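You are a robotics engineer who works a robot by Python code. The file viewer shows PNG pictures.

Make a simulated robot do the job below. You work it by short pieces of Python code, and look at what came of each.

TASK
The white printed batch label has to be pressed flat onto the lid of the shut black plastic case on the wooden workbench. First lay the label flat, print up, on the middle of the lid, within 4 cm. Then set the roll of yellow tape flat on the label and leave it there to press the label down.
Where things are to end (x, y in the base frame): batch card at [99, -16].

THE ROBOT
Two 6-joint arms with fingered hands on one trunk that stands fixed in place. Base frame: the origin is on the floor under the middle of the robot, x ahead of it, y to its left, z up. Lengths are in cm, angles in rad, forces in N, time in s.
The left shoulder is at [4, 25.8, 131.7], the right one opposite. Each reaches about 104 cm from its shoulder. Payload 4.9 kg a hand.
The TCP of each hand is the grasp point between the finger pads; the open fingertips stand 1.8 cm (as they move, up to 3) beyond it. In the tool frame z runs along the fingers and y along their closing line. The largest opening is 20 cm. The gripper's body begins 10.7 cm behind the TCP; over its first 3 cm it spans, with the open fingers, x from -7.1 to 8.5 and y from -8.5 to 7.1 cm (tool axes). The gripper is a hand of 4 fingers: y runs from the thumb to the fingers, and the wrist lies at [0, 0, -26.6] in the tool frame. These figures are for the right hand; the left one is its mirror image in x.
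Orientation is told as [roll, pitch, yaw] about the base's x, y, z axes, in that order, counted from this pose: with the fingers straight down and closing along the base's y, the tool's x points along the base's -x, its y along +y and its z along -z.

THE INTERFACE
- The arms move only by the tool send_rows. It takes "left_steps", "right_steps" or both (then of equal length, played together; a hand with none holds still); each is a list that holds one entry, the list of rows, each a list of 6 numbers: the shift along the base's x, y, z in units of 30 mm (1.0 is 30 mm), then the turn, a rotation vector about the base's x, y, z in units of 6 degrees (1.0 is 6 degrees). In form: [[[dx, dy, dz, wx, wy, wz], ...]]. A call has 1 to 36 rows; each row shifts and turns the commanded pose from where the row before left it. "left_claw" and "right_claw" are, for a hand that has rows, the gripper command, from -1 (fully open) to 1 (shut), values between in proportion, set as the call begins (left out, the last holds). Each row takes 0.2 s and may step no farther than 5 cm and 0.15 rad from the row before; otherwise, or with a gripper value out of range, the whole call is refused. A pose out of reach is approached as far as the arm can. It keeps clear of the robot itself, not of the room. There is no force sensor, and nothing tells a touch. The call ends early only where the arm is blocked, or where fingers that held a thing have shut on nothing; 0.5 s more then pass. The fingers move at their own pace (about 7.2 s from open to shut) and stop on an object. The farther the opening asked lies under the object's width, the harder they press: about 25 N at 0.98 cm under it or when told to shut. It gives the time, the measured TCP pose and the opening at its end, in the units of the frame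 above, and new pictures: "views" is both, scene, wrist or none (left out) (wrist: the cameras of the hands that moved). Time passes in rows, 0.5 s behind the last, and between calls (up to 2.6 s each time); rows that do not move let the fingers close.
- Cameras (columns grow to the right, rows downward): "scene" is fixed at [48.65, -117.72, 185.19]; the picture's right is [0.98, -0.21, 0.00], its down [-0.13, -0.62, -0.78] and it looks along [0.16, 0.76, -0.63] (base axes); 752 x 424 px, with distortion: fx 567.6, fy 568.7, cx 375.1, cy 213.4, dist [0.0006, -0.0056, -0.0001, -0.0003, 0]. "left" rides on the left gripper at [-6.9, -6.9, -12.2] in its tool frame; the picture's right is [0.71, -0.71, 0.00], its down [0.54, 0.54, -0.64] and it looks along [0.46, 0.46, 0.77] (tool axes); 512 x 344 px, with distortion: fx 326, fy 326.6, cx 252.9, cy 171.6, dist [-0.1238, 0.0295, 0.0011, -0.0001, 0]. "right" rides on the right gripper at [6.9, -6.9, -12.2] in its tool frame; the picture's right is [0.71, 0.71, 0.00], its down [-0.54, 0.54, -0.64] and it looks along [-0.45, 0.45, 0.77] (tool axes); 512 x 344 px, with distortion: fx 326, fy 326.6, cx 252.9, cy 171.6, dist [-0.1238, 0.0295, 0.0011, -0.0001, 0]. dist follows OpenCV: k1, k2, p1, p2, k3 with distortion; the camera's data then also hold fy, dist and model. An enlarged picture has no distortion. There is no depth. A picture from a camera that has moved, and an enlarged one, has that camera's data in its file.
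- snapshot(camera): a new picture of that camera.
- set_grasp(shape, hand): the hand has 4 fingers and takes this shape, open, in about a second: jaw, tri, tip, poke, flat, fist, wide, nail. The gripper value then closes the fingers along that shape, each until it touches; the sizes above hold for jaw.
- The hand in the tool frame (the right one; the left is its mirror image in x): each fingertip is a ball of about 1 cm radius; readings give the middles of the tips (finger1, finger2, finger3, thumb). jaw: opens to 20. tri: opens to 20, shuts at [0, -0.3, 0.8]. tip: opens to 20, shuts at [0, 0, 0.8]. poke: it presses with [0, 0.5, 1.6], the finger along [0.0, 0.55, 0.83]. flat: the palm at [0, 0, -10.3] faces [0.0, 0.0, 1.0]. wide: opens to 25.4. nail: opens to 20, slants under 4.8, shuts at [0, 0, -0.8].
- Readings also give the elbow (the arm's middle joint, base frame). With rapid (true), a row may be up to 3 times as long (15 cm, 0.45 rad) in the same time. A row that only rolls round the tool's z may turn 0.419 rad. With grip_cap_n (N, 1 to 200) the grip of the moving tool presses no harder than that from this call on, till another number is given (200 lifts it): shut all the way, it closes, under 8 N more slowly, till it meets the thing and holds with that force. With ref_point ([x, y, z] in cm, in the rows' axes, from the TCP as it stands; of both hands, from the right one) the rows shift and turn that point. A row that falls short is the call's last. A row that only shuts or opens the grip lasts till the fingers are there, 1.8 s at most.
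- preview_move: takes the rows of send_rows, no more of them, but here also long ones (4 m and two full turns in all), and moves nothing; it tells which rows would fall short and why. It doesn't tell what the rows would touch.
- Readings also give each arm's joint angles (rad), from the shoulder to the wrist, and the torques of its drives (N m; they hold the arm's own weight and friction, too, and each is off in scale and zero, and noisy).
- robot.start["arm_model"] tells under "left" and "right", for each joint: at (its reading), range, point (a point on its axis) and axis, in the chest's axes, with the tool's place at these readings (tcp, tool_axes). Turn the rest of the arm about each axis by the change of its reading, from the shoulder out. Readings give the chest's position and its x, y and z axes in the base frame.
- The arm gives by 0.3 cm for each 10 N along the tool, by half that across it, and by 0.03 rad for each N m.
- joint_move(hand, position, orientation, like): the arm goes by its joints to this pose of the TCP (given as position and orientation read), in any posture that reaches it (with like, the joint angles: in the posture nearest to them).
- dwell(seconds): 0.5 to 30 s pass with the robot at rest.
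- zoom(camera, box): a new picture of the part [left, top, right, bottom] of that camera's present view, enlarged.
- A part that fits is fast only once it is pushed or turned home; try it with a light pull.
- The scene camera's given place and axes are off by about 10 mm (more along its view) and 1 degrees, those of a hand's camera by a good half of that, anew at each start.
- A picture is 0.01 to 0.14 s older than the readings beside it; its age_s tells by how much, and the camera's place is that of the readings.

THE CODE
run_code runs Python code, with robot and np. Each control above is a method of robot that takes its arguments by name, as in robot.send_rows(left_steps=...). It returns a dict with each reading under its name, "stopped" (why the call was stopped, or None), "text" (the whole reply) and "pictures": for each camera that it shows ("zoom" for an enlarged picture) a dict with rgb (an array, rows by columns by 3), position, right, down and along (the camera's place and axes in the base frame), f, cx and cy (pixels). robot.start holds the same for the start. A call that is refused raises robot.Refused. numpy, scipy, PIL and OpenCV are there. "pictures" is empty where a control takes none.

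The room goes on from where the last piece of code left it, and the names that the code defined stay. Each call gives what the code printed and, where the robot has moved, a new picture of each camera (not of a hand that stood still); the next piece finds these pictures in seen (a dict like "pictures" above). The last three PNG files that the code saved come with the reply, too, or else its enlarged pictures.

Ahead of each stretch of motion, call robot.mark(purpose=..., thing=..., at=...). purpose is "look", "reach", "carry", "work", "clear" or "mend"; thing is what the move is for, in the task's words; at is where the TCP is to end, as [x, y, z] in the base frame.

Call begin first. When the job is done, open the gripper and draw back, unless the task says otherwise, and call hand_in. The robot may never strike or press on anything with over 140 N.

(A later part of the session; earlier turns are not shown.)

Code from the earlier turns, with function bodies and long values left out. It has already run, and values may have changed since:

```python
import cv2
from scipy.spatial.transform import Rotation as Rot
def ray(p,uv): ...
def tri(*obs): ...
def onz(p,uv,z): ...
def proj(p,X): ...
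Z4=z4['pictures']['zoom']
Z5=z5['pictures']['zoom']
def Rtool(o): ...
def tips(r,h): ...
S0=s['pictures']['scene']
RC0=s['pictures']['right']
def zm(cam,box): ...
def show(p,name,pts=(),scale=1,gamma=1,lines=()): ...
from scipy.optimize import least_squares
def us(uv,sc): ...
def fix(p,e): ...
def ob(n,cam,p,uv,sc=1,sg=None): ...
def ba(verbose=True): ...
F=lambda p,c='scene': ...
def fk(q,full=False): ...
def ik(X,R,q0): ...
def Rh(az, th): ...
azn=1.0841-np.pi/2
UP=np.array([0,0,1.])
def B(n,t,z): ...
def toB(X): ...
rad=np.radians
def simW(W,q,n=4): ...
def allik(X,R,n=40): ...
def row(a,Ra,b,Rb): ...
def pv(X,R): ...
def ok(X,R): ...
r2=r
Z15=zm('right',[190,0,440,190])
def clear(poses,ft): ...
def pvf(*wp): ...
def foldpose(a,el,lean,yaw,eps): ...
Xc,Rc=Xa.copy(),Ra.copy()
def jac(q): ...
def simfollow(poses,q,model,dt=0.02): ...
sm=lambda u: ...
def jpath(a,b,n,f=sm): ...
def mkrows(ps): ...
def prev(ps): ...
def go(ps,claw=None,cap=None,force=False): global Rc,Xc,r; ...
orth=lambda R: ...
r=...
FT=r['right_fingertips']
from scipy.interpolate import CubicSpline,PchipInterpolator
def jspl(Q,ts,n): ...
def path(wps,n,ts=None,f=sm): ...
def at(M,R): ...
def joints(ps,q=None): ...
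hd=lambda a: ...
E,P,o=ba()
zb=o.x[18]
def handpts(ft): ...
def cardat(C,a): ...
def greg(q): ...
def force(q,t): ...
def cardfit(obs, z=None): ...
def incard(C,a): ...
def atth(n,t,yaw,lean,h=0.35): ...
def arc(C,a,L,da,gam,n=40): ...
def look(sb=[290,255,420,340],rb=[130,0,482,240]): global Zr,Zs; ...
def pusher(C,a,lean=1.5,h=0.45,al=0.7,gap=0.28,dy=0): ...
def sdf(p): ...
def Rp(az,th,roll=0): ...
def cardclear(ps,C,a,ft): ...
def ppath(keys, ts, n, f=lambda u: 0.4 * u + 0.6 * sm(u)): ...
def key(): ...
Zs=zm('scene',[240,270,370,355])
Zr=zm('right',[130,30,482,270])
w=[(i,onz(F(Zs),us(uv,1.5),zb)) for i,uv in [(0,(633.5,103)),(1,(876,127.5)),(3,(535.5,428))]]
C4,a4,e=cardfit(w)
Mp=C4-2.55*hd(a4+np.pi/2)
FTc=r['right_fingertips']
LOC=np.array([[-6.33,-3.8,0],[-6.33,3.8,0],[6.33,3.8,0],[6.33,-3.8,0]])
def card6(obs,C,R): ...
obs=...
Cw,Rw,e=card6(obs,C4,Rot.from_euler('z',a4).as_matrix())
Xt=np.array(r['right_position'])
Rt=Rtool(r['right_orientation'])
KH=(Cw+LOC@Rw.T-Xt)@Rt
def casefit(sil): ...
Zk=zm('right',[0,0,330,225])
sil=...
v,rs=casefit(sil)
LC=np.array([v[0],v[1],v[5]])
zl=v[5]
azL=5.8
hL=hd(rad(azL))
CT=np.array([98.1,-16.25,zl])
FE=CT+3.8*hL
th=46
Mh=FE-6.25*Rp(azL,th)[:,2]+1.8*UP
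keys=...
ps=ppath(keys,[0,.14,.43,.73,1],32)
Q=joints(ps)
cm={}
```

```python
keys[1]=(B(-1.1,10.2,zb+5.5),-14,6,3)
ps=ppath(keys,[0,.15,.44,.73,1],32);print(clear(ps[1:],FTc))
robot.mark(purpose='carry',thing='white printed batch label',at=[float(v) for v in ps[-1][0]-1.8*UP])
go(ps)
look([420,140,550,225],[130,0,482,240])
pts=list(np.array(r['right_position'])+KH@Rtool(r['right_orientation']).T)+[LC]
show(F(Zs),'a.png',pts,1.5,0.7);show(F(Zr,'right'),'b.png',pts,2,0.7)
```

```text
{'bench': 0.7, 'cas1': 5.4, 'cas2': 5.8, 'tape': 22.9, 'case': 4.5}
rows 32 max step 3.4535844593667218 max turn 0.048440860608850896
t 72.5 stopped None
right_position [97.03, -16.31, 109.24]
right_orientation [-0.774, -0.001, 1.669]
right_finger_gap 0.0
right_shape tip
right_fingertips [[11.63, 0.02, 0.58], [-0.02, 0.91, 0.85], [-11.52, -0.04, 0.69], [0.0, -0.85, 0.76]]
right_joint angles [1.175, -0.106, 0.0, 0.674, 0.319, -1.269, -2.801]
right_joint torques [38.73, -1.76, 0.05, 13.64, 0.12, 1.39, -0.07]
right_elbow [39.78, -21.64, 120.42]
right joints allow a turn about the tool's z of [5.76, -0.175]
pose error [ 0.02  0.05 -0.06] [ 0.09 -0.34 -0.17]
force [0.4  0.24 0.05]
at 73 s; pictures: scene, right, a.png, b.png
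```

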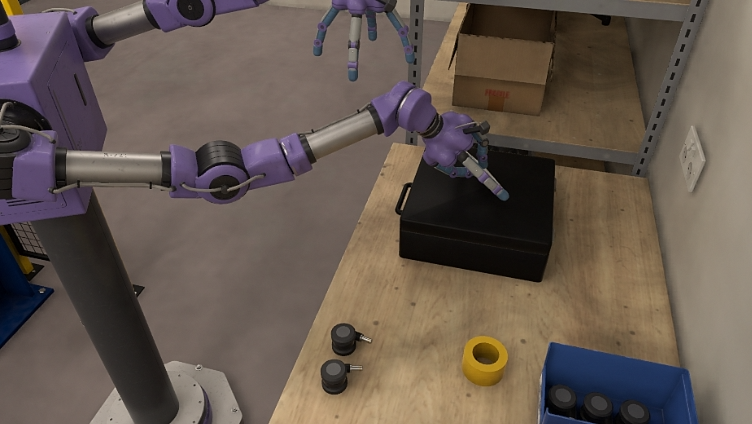

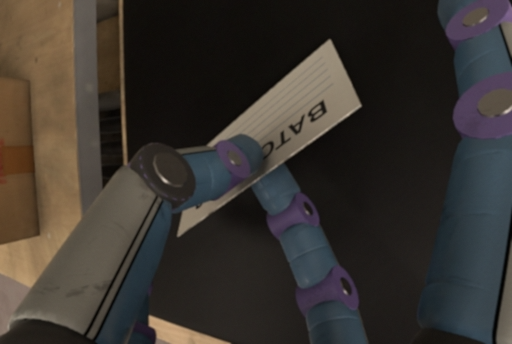

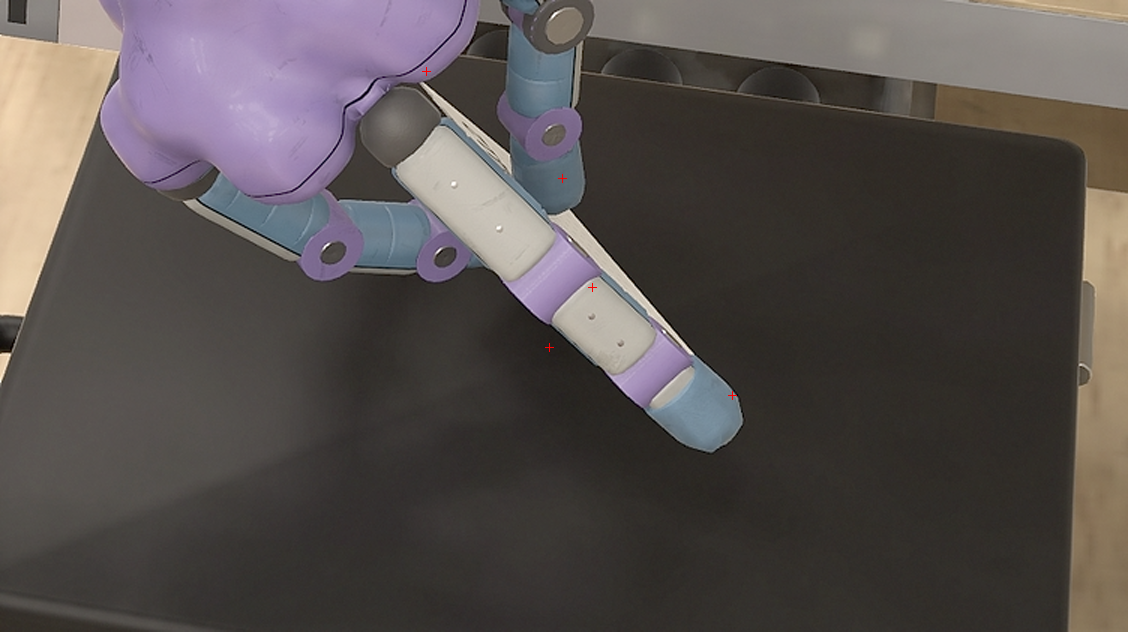

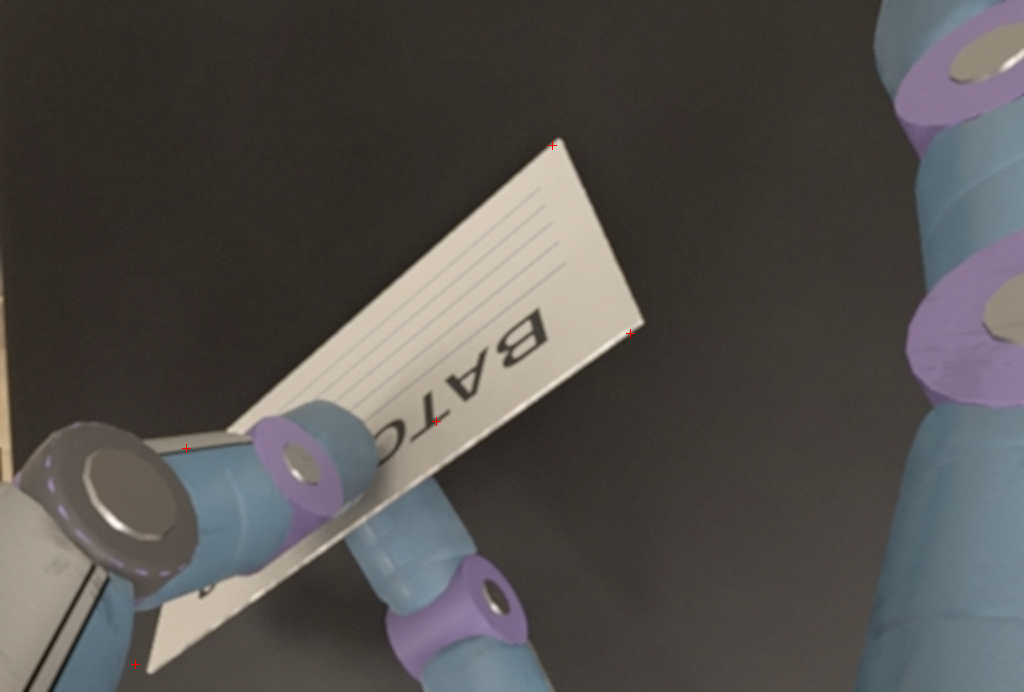

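```python
Kw=np.array(r['right_position'])+KH@Rtool(r['right_orientation']).T;print(Kw)
dz=Kw[[1,2],2].min()-zl-0.03
go(path([(Xc-dz*UP,Rc)],5))
FE=Kw[[1,2]].mean(0);FE[2]=zl;M=Xc+0.8*Rc[:,2];FE=FE+((M-FE)@np.cross(UP,hL))*np.cross(UP,hL)
u_=-Rc[:,1];Pf0=M-0.9*u_
def PF(al,sg=45): al,sg=rad(al),rad(sg);return FE+(-7.6*np.cos(al)-np.sin(sg))*hL+(7.6*np.sin(al)-np.cos(sg))*UP
tk=[0,0.4,1.3,1.9,2.5,3.2];Pk=[Pf0,Pf0-0.3*u_,PF(41,43),PF(29),PF(17,48),PF(17,48)-1.8*hL+0.15*UP]
g=PchipInterpolator(tk,np.array(Pk));ps=[]
for t_ in np.arange(1,17)*0.2: ps.append(at(g(min(t_,3.2))+min(2.7,0.9+1.39*max(0,t_-0.15))*u_,Rc))
print(np.array([x for x,R in ps]));FTo=[[14.6,0,-1.3],[0,2.7,.8],[-14.6,0,-1.3],[0,-2.7,.8]];c=clear(ps,FTo);print(c)
if r['stopped'] is None and c['case']>=0.2:
    robot.mark(purpose='clear',thing='white printed batch label',at=[float(v) for v in ps[-1][0]])
    go(ps,claw=0.66)
look([420,140,550,225],[60,0,412,240])
```

```text
[[ 96.28  -9.86 109.55]
 [101.74  -9.63 104.28]
 [102.42 -22.27 104.41]
 [ 96.96 -22.5  109.69]]
rows 5 max step 0.5389443581995152 max turn 0.0
t 74.0 stopped None
right_position [96.93, -16.36, 107.56]
right_orientation [-0.775, -0.003, 1.672]
right_finger_gap 0.0
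right_shape tip
right_fingertips [[11.63, 0.02, 0.58], [-0.02, 0.91, 0.85], [-11.52, -0.04, 0.69], [0.0, -0.85, 0.76]]
right_joint angles [1.162, -0.106, 0.0, 0.654, 0.305, -1.227, -2.815]
right_joint torques [38.77, -1.89, -0.2, 13.46, 0.19, 1.36, -0.03]
right_elbow [39.59, -21.88, 119.98]
right joints allow a turn about the tool's z of [5.76, -0.175]
pose error [-0.08  0.    0.09] [ 0.21 -0.38 -0.  ]
[[ 96.97 -16.37 107.37]
 [ 97.04 -16.36 107.51]
 [ 97.07 -16.35 107.78]
 [ 97.06 -16.36 108.15]
 [ 97.02 -16.36 108.54]
 [ 96.95 -16.37 108.87]
 [ 96.88 -16.37 109.02]
 [ 96.6  -16.4  108.66]
 [ 96.27 -16.44 108.1 ]
 [ 96.02 -16.46 107.59]
 [ 95.82 -16.48 106.97]
 [ 95.62 -16.5  106.5 ]
 [ 95.31 -16.53 106.43]
 [ 94.87 -16.58 106.44]
 [ 94.32 -16.63 106.48]
 [ 93.69 -16.7  106.58]]
{'bench': 12.5, 'cas1': 35.0, 'cas2': 42.8, 'tape': 25.8, 'case': 0.4}
rows 16 max step 0.6489115063183517 max turn 0.0
t 77.6 stopped None
right_position [93.6, -16.62, 106.65]
right_orientation [-0.775, -0.001, 1.672]
right_finger_gap 3.39
right_shape tip
right_fingertips [[14.57, -0.01, -1.27], [0.07, 2.65, 0.83], [-14.63, 0.05, -1.49], [-0.02, -2.69, 0.77]]
right_joint angles [0.998, -0.115, 0.0, 0.937, 0.344, -1.375, -2.779]
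right_joint torques [37.06, -3.24, 0.01, 12.98, 0.17, 1.5, 0.0]
right_elbow [37.22, -21.72, 114.47]
right joints allow a turn about the tool's z of [5.76, -0.175]
pose error [-0.09  0.08  0.07] [ 0.1 -0.4 -0. ]
force [-0.96 -0.16  0.74]
at 78 s; pictures: scene, right, a.png, b.png
```

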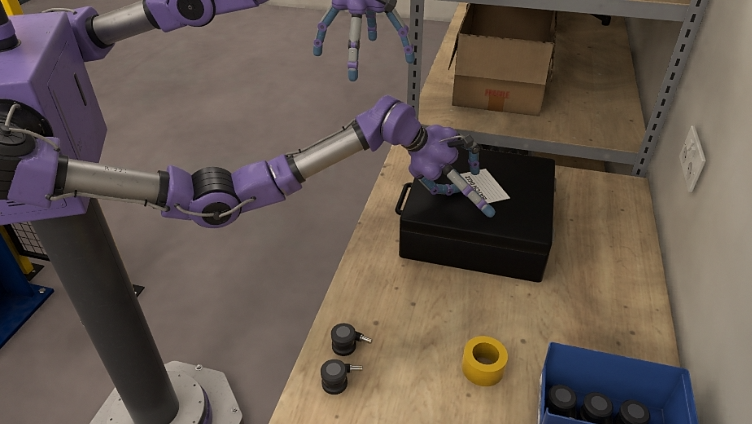

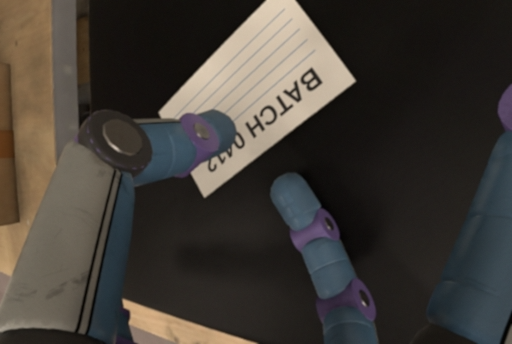

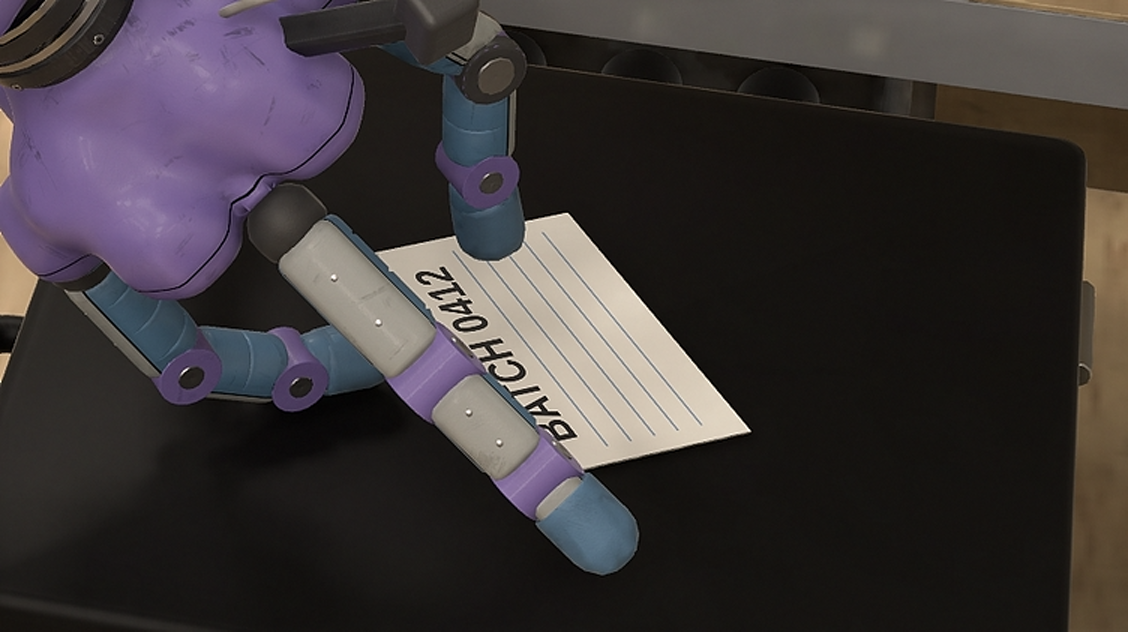

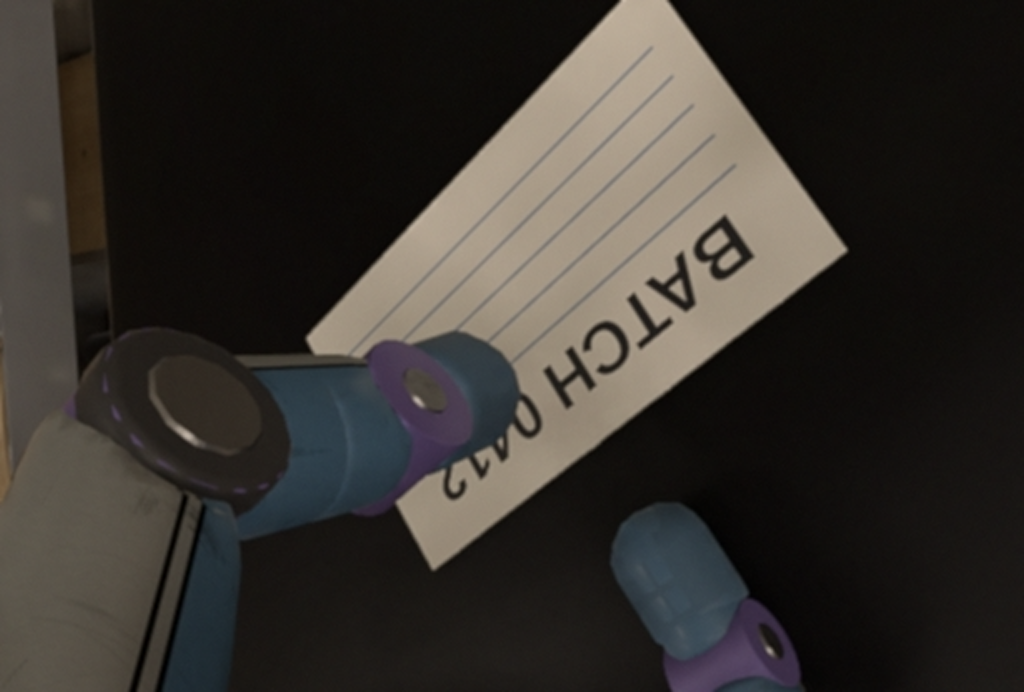

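```python
obs=[(i,F(Zs),us(uv,1.5)) for i,uv in [(1,(567.5,213)),(2,(751,431.5))]]+[(i,F(Zr,'right'),us(uv,2)) for i,uv in [(0,(434,570.5)),(1,(305,339)),(3,(849,251))]]
Cw,Rw,e=card6(obs,CT,Rot.from_euler('z',rad(-85)).as_matrix());print(Cw,e,Cw+LOC@Rw.T,'off lid middle',np.linalg.norm((Cw-LC)[:2]))
print([(i,onz(p,uv,zl+0.08)) for i,p,uv in obs])
azT=-20;thT=56;TC=P['tape'].copy();MT=TC-3.37*hd(rad(azT));MT[2]=zb+3.1
FTo=[[14.6,0,-1.3],[0,2.95,.8],[-14.6,0,-1.3],[0,-2.95,.8]];M=Xc+0.8*Rc[:,2]
keys=[key(),(M+np.array([-2.2,-1.5,3.0]),4.5,47,0),(np.array([84.5,-41,108.5]),-10,52,0),(MT+np.array([0,1.0,8.5]),-19,55.5,0),(MT+3.2*UP,azT,thT,0)]
ps=ppath(keys,[0,.13,.53,.84,1],24);print(clear(ps[1:],FTo),prev(ps+[at(MT,Rp(azT,thT))]),clear([at(MT,Rp(azT,thT))],FTo));print(joints(ps)[::4])
x,R=at(MT,Rp(azT,thT));rf=x+R@np.array(FTo[0]);print(rf)
pts=[rf,np.r_[rf[:2],zb]]
show(F(RC0,'right'),'a.png',pts,2);show(F(S0),'b.png',pts,1.3)
```

```text
[ 99.07 -16.18 102.71] 0.05500473843161302 [[ 94.66 -10.25 102.79]
 [102.23  -9.5  102.77]
 [103.47 -22.1  102.63]
 [ 95.91 -22.85 102.65]] off lid middle 0.11038603480119197
[(1, array([102.34,  -9.25, 102.5 ])), (2, array([103.53, -21.93, 102.5 ])), (0, array([ 94.73, -10.03, 102.5 ])), (1, array([102.46,  -9.19, 102.5 ])), (3, array([ 95.95, -22.86, 102.5 ]))]
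rows 25 max step 3.8222883579741573 max turn 0.04189940546818618
{'bench': 3.7, 'cas1': 12.0, 'cas2': 13.5, 'tape': 0.6, 'case': 1.8} every row is in reach {'bench': 0.5, 'cas1': 9.9, 'cas2': 11.6, 'tape': -0.9, 'case': 11.5}
[[ 1.   -0.11  0.95  0.36 -1.41 -2.77  0.  ]
 [ 0.97 -0.1   1.09  0.41 -1.56 -2.7   0.  ]
 [ 0.89  0.04  1.26  0.55 -1.73 -2.59  0.  ]
 [ 0.85  0.27  1.31  0.72 -1.83 -2.48  0.  ]
 [ 0.8   0.44  1.24  0.79 -1.75 -2.47  0.  ]
 [ 0.77  0.46  1.16  0.76 -1.63 -2.51  0.  ]]
[ 75.04 -69.53  95.15]
at 78 s; pictures: scene, a.png, b.png
```

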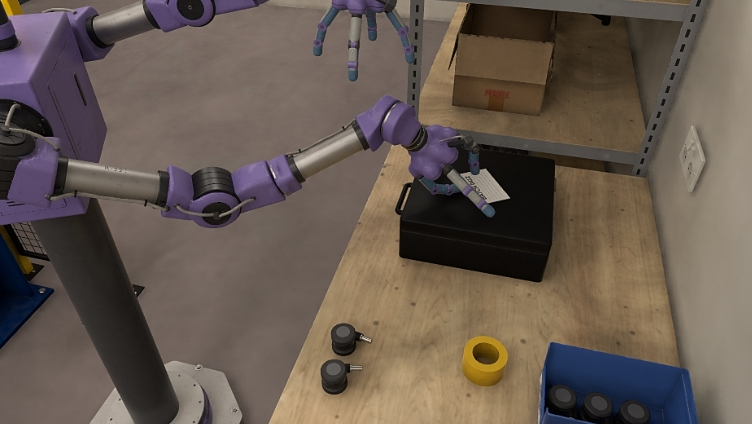

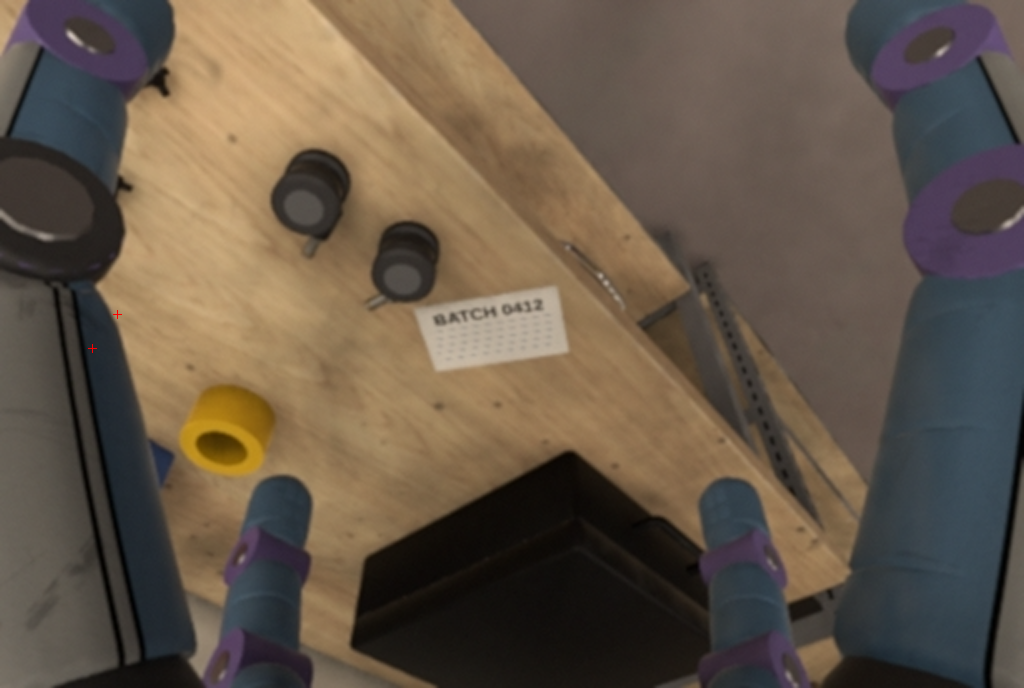

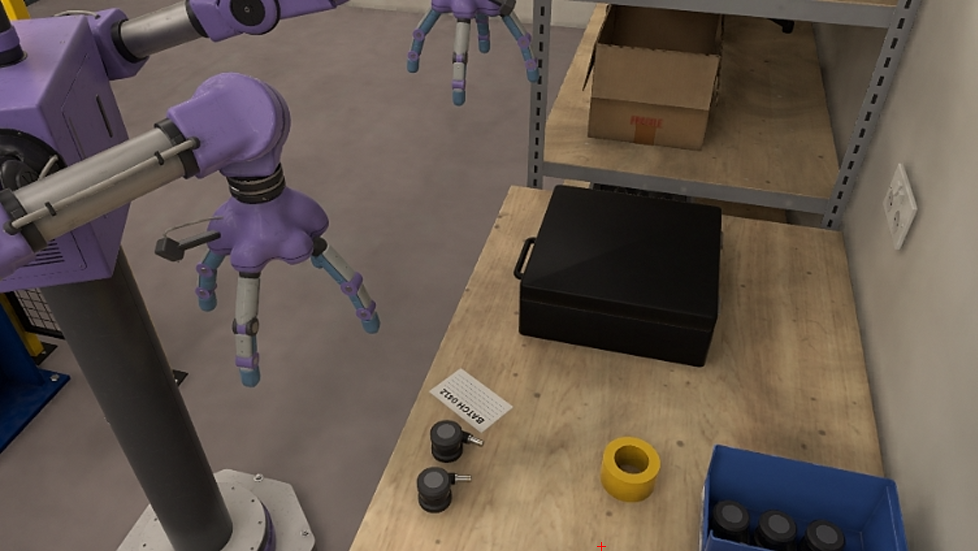

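```python
CARD=Cw.copy();CARDK=Cw+LOC@Rw.T
thT=55;FTo=[[14.6,0,-1.3],[0,2.9,.8],[-14.6,0,-1.3],[0,-2.9,.8]]
keys=[key(),(M+np.array([-2.2,-1.5,3.0]),4.5,47,0),(np.array([84.5,-41,109.]),-10,52,0),(MT+np.array([0,1.0,8.5]),-19,54.7,0),(MT+2.4*UP,azT,thT,0)]
ps=ppath(keys,[0,.13,.52,.82,1],24);print(clear(ps[1:],FTo))
robot.mark(purpose='reach',thing='roll of yellow tape',at=[float(v) for v in at(MT,Rp(azT,thT))[0]])
go(ps,claw=0.62)
look([410,300,540,385],[130,20,450,240])
circ=lambda C,rr:[C+rr*hd(a) for a in np.linspace(0,2*np.pi,49)]
L=[circ(TC,4.18),circ(TC,2.56)]
show(F(Zs),'a.png',tips(r,'right'),1.5,lines=L);show(F(Zr,'right'),'b.png',tips(r,'right'),2,lines=L)
```

```text
{'bench': 2.8, 'cas1': 11.2, 'cas2': 12.7, 'tape': 0.5, 'case': 1.8}
rows 24 max step 3.927847703229038 max turn 0.043131339004698475
t 82.8 stopped None
right_position [80.67, -56.03, 96.35]
right_orientation [-0.614, -0.003, 1.225]
right_finger_gap 3.76
right_shape tip
right_fingertips [[14.57, -0.01, -1.27], [0.03, 2.9, 0.8], [-14.63, 0.05, -1.49], [-0.01, -2.95, 0.74]]
right_joint angles [0.721, 0.456, 0.0, 1.136, 0.716, -1.527, -2.545]
right_joint torques [30.16, 9.53, -0.21, 12.37, 0.0, 1.1, -0.02]
right_elbow [28.65, -42.1, 108.74]
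right joints allow a turn about the tool's z of [5.411, -0.349]
pose error [-0.04  0.03 -0.11] [ 0.1  -0.23  0.19]
force [-0.34  0.23  1.02]
at 83 s; pictures: scene, right, a.png, b.png
```

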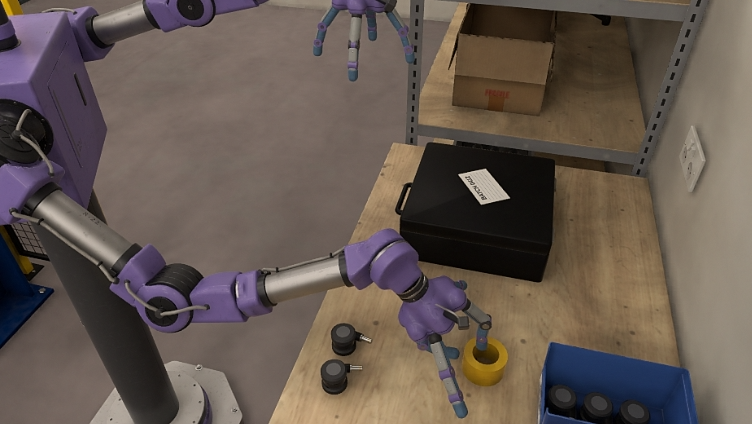

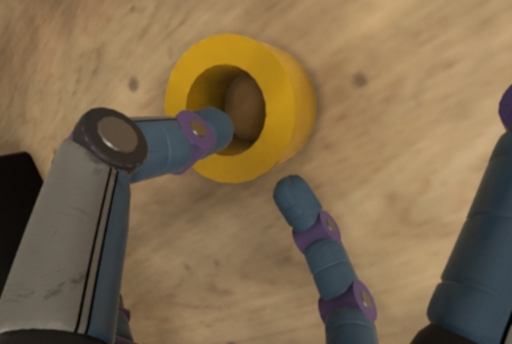

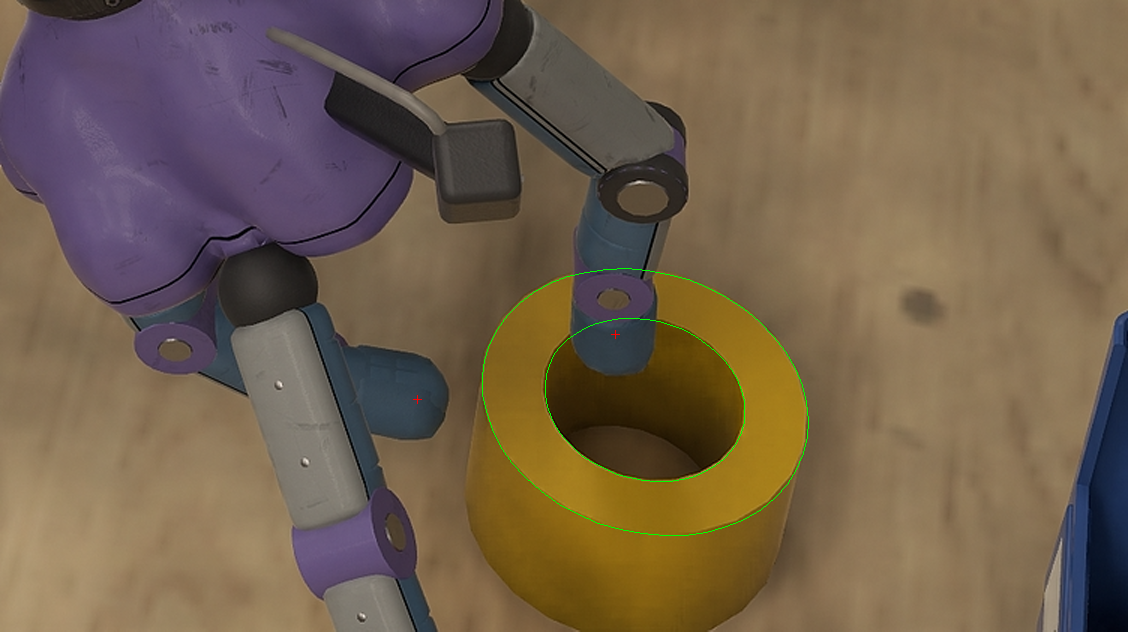

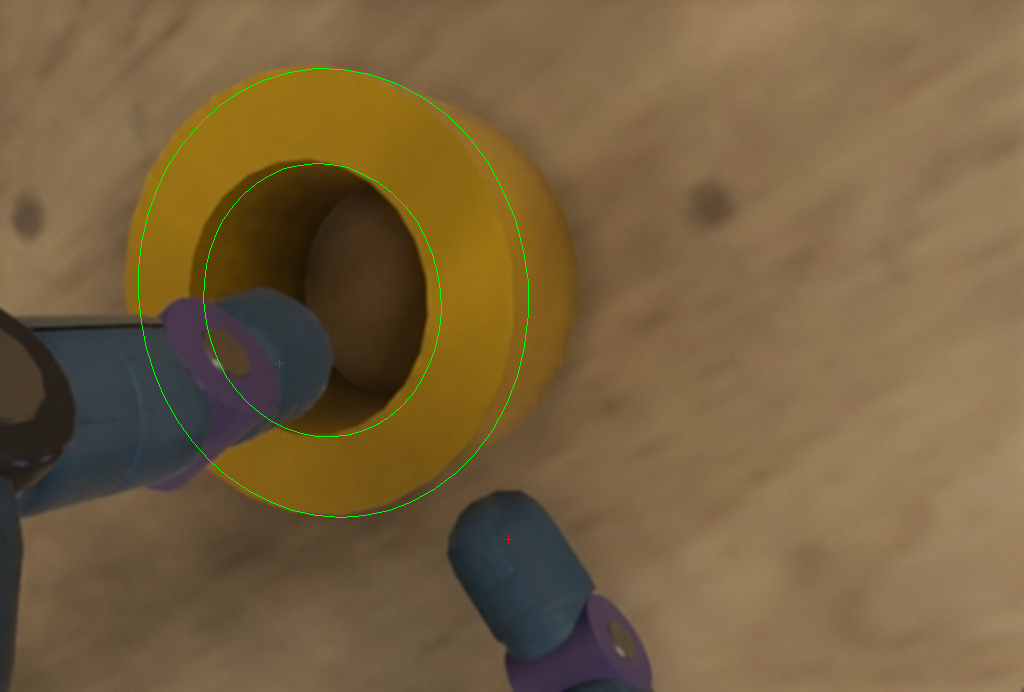

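```python
Tw=np.mean([onz(F(Zr,'right'),us(uv,2),TC[2]) for uv in [(190,290),(427,300)]],0);print(Tw-TC)
TC2=TC+0.5*(Tw-TC);MT=TC2-3.37*hd(rad(azT));MT[2]=zb+3.08
if go(ppath([key(),(MT,azT,thT,0)],[0,1],6)):
    go([(Xc,Rc)],claw=0.825,cap=12)
look([410,310,540,395],[110,20,430,240])
L=[circ(TC,4.18),circ(TC,2.56),circ(np.r_[TC[:2],zb],4.18)]
show(F(Zs),'a.png',tips(r,'right'),1.5,lines=L);show(F(Zr,'right'),'b.png',tips(r,'right'),2,lines=[circ(Tw,4.18),circ(Tw,2.56)])
```

```text
[0.34 0.   0.  ]
rows 6 max step 0.5121130367680665 max turn 6.890231990758643e-17
t 84.2 stopped None
right_position [81.05, -56.15, 94.02]
right_orientation [-0.611, -0.003, 1.223]
right_finger_gap 3.76
right_shape tip
right_fingertips [[14.57, -0.01, -1.27], [0.03, 2.9, 0.8], [-14.63, 0.05, -1.49], [-0.01, -2.95, 0.74]]
right_joint angles [0.71, 0.445, 0.0, 1.093, 0.684, -1.461, -2.576]
right_joint torques [30.38, 9.23, -0.02, 12.76, -0.06, 1.27, 0.01]
right_elbow [28.51, -42.01, 108.35]
right joints allow a turn about the tool's z of [5.585, -0.349]
pose error [ 0.18 -0.09 -0.02] [ 0.16 -0.07  0.07]
rows 1 max step 0.0 max turn 0.0
t 85.4 stopped None
right_position [81.04, -56.15, 94.03]
right_orientation [-0.611, -0.003, 1.223]
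right_finger_gap 2.09
right_shape tip
right_fingertips [[14.23, -0.04, -0.87], [0.03, 1.69, 0.73], [-14.05, 0.01, -0.91], [-0.04, -1.84, 0.68]]
right_joint angles [0.71, 0.445, 0.0, 1.093, 0.684, -1.461, -2.576]
right_joint torques [31.72, 9.31, -0.05, 12.49, 0.17, 1.22, -0.1]
right_elbow [28.51, -42.01, 108.35]
right joints allow a turn about the tool's z of [5.585, -0.349]
pose error [ 0.17 -0.09 -0.01] [ 0.16 -0.07  0.07]
force [-0.54 -0.35  0.63]
at 85 s; pictures: scene, right, a.png, b.png
```

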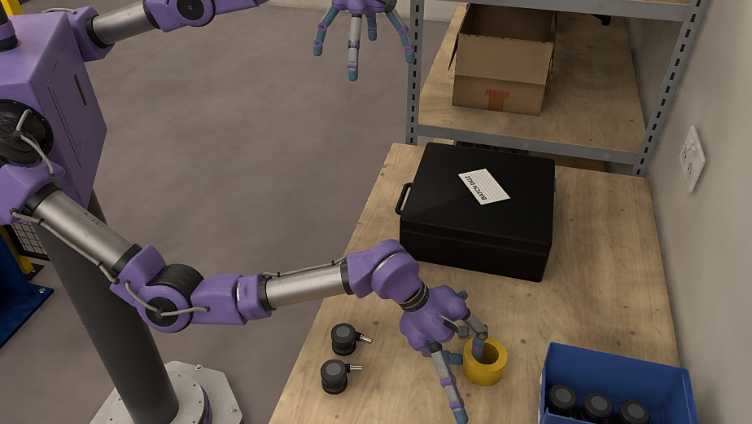

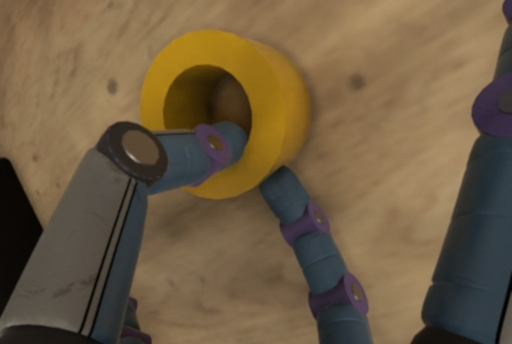

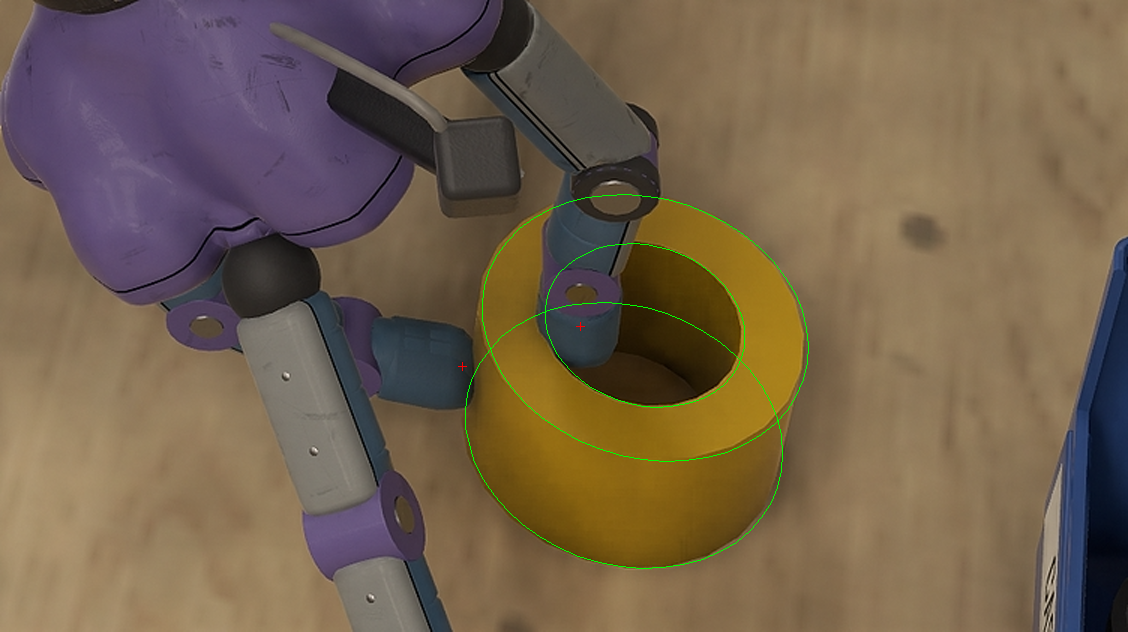

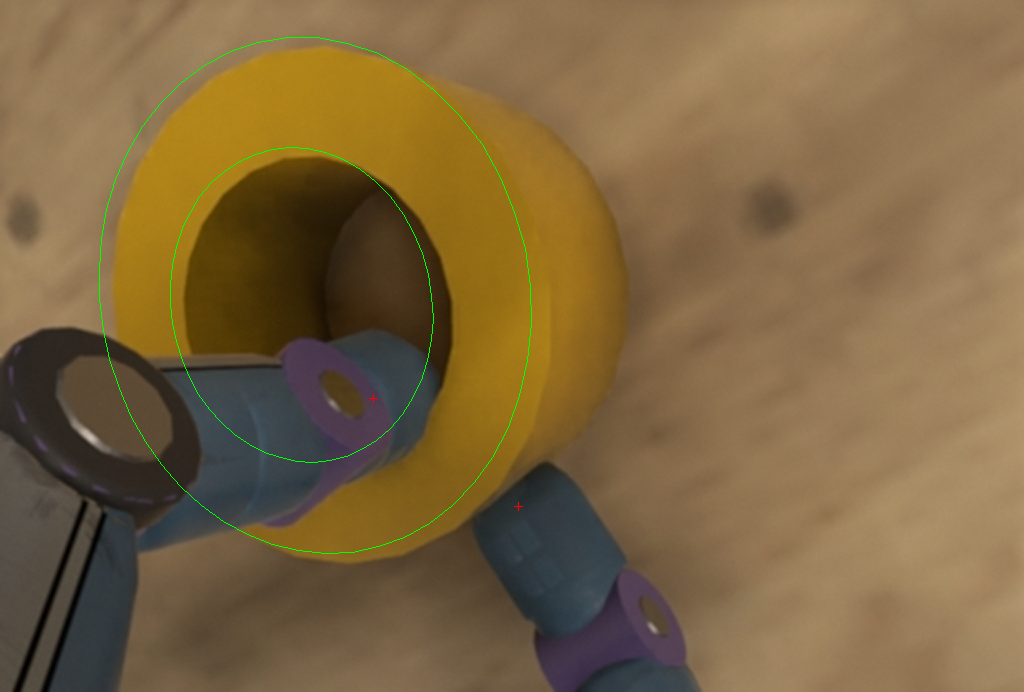

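```python
Zr_g=Zr;Xg,Rg_=Xc.copy(),Rc.copy()
robot.mark(purpose='carry',thing='roll of yellow tape',at=[95.2,-16.5,106.3])
go(path([(Xc+3*UP,Rc)],6))
look([410,300,540,385],[110,20,430,240])
L=[circ(TC+3*UP,4.18),circ(TC+3*UP,2.56),circ(np.r_[TC[:2],zb+3],4.18)]
show(F(Zs),'a.png',tips(r,'right'),1.5,lines=L);show(F(Zr,'right'),'b.png',tips(r,'right'),2)
```

```text
rows 6 max step 0.7222222222222285 max turn 0.0
t 87.1 stopped None
right_position [81.02, -56.16, 96.97]
right_orientation [-0.611, -0.003, 1.223]
right_finger_gap 1.78
right_shape tip
right_fingertips [[13.36, 0.0, -0.31], [-0.01, 1.8, 0.81], [-13.84, -0.01, -0.66], [-0.02, -1.77, 0.81]]
right_joint angles [0.735, 0.456, 0.0, 1.127, 0.717, -1.536, -2.545]
right_joint torques [31.72, 9.0, -0.48, 12.26, 0.05, 1.45, 0.0]
right_elbow [29.1, -42.14, 108.97]
right joints allow a turn about the tool's z of [5.411, -0.349]
pose error [ 0.15 -0.1  -0.07] [ 0.16 -0.07  0.07]
force [-2.55  0.57  1.34]
at 87 s; pictures: scene, right, a.png, b.png
```

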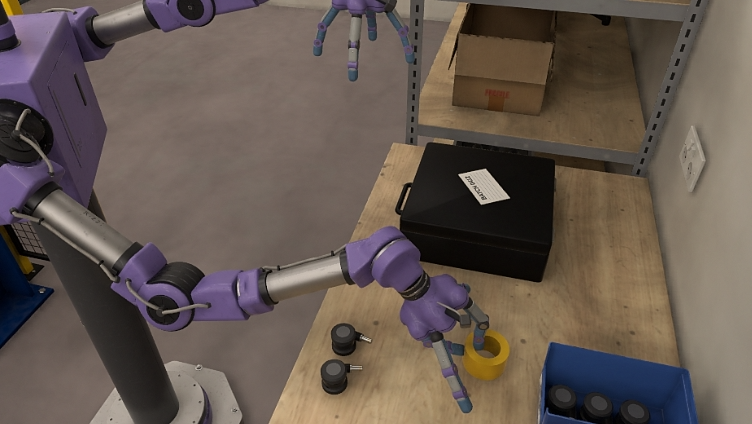

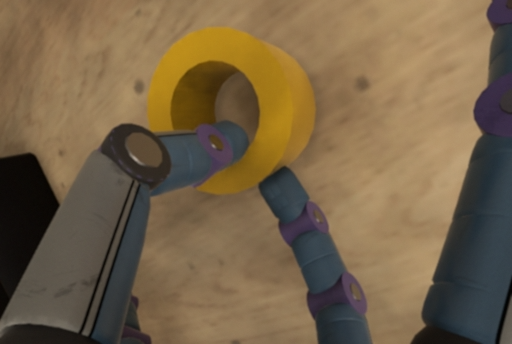

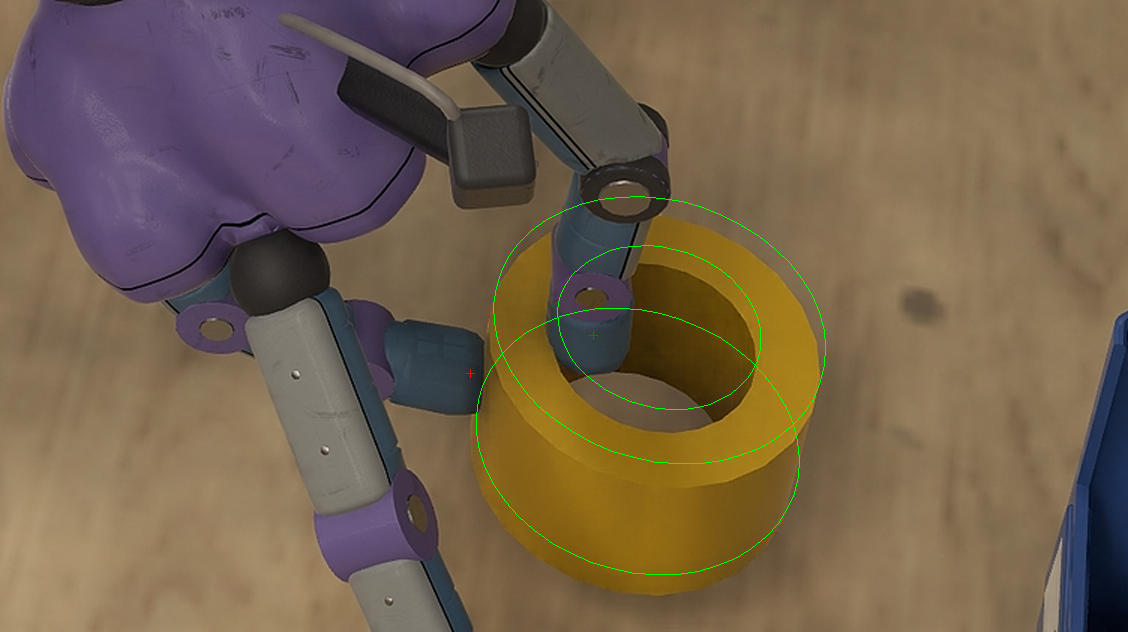

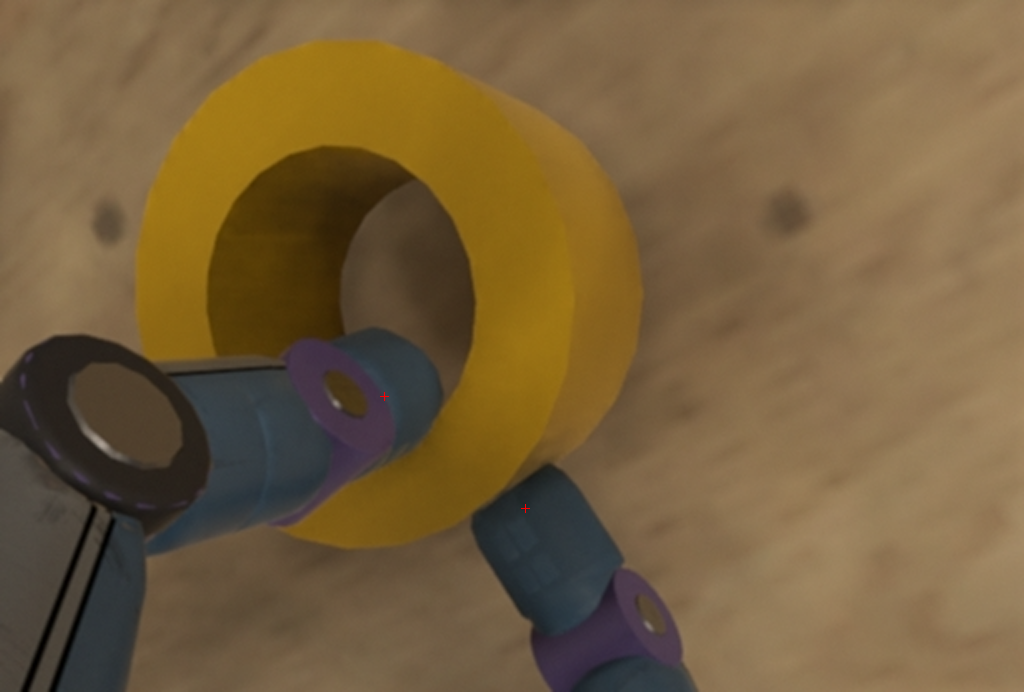

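```python
def ymask(p):
    h=cv2.cvtColor(p['rgb'],cv2.COLOR_RGB2HSV);return ((h[...,0]>15)&(h[...,0]<32)&(h[...,1]>175)).astype(np.uint8)
def ringfit(obs,C):
    # obs: (pic, uv, radius, depth under top)
    def f(v):
        n_=np.array([v[3],v[4],1.]);n_/=np.linalg.norm(n_);out=[]
        for p,uv,rr,dp in obs:
            o_,d_=ray(p,uv);c_=v[:3]-dp*n_;X=o_+d_*((c_-o_)@n_)/(d_@n_);out.append(np.linalg.norm(X-c_)-rr)
        return np.array(out)
    o_=least_squares(f,np.r_[C,0,0]);n_=np.array([o_.x[3],o_.x[4],1.]);return o_.x[:3],n_/np.linalg.norm(n_),np.abs(o_.fun).max()
obs=[(F(Zs),us(uv,1.5),2.56,0) for uv in [(660,266),(728,293),(756,355),(735,412),(670,433),(600,415),(562,376)]]+[(F(Zs),us(uv,1.5),4.18,0) for uv in [(700,226),(783,283),(819,370),(770,462),(680,486),(600,474),(520,420),(500,275)]]+[(F(Zs),us(uv,1.5),4.18,4.68) for uv in [(650,596),(560,570),(750,570)]]
obs+=[(F(Zr,'right'),us(uv,2),2.56,0) for uv in [(207,290),(240,195),(330,146),(420,180),(476,300),(455,385)]]+[(F(Zr,'right'),us(uv,2),4.18,0) for uv in [(137,280),(210,92),(335,40),(575,300),(360,548)]]
Ct,nt,e=ringfit(obs,TC+2*UP);print(Ct,nt,e,Ct-TC);tp_=tips(r,'right')
for X in tp_[[1,3]]: d=X-Ct;print('height over top',d@nt,'radius',np.linalg.norm(d-nt*(d@nt)))
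Zr2=zm('right',[110,20,430,240]);print([np.array(np.nonzero(ymask(p))).mean(1) for p in (Zr_g,Zr,Zr2)])
show(Zr2,'b.png',[],2)
```

```text
[ 84.18 -57.66  97.53] [-0.03 -0.01  1.  ] 0.17559662951820343 [-0.13 -0.3   2.54]
height over top -2.13685484874292 radius 4.5618968553114465
height over top -0.1704465487819094 radius 1.6112443287536646
[array([133.46, 189.01]), array([129.31, 196.45]), array([128.85, 196.22])]
at 87 s; pictures: b.png
```

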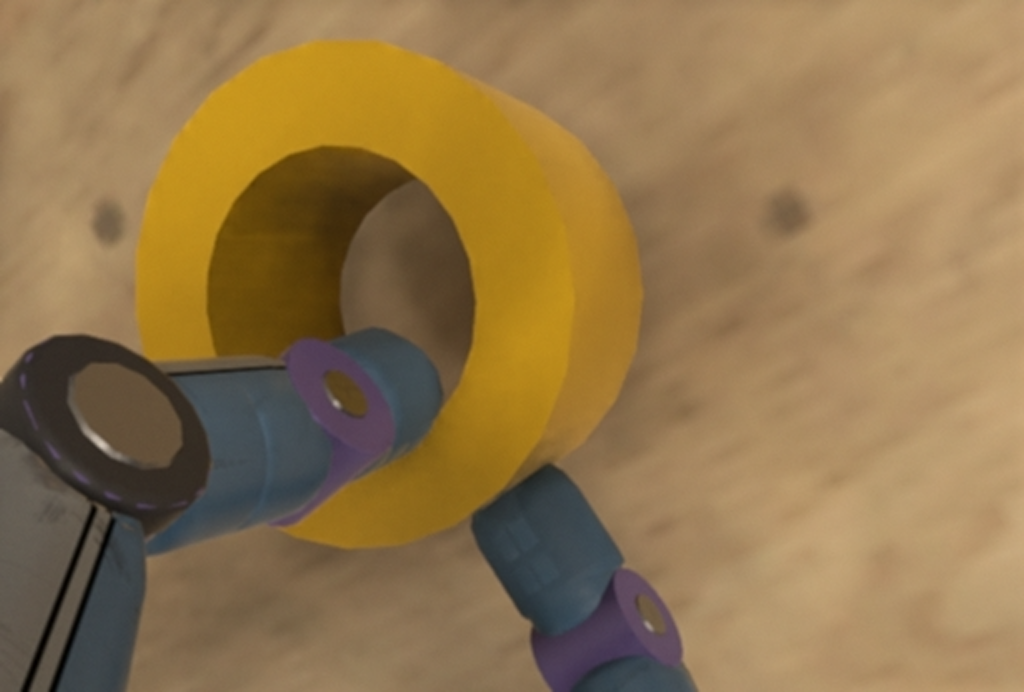

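```python
go(path([(Xc+0.6*UP,Rc)],3),claw=0.865)
look([410,300,540,385],[110,20,430,240])
L=[circ(Ct+.6*UP,4.18),circ(Ct+.6*UP,2.56),circ(Ct-4.08*UP,4.18)]
show(F(Zs),'a.png',tips(r,'right'),1.5,lines=L);show(F(Zr,'right'),'b.png',tips(r,'right'),2)
```

```text
rows 3 max step 0.2888888888888914 max turn 0.0
t 88.6 stopped stopped in row 3 (right hand): the held thing left the tool; the commanded pose is now the measured one
right_position [80.97, -56.02, 97.69]
right_orientation [-0.613, -0.004, 1.224]
right_finger_gap 1.43
right_shape tip
right_fingertips [[14.59, -0.04, -1.42], [-0.03, 1.58, 0.81], [-14.5, 0.02, -1.32], [0.02, -1.65, 0.8]]
right_joint angles [0.738, 0.456, 0.0, 1.138, 0.723, -1.553, -2.538]
right_joint torques [31.31, 9.55, 0.23, 12.35, -0.03, 1.04, -0.04]
right_elbow [29.1, -42.26, 109.12]
right joints allow a turn about the tool's z of [5.411, -0.349]
pose error [0.1  0.04 0.05] [ 0.17 -0.19  0.13]
force [0.28 0.17 0.4 ]
at 89 s; pictures: scene, right, a.png, b.png
```

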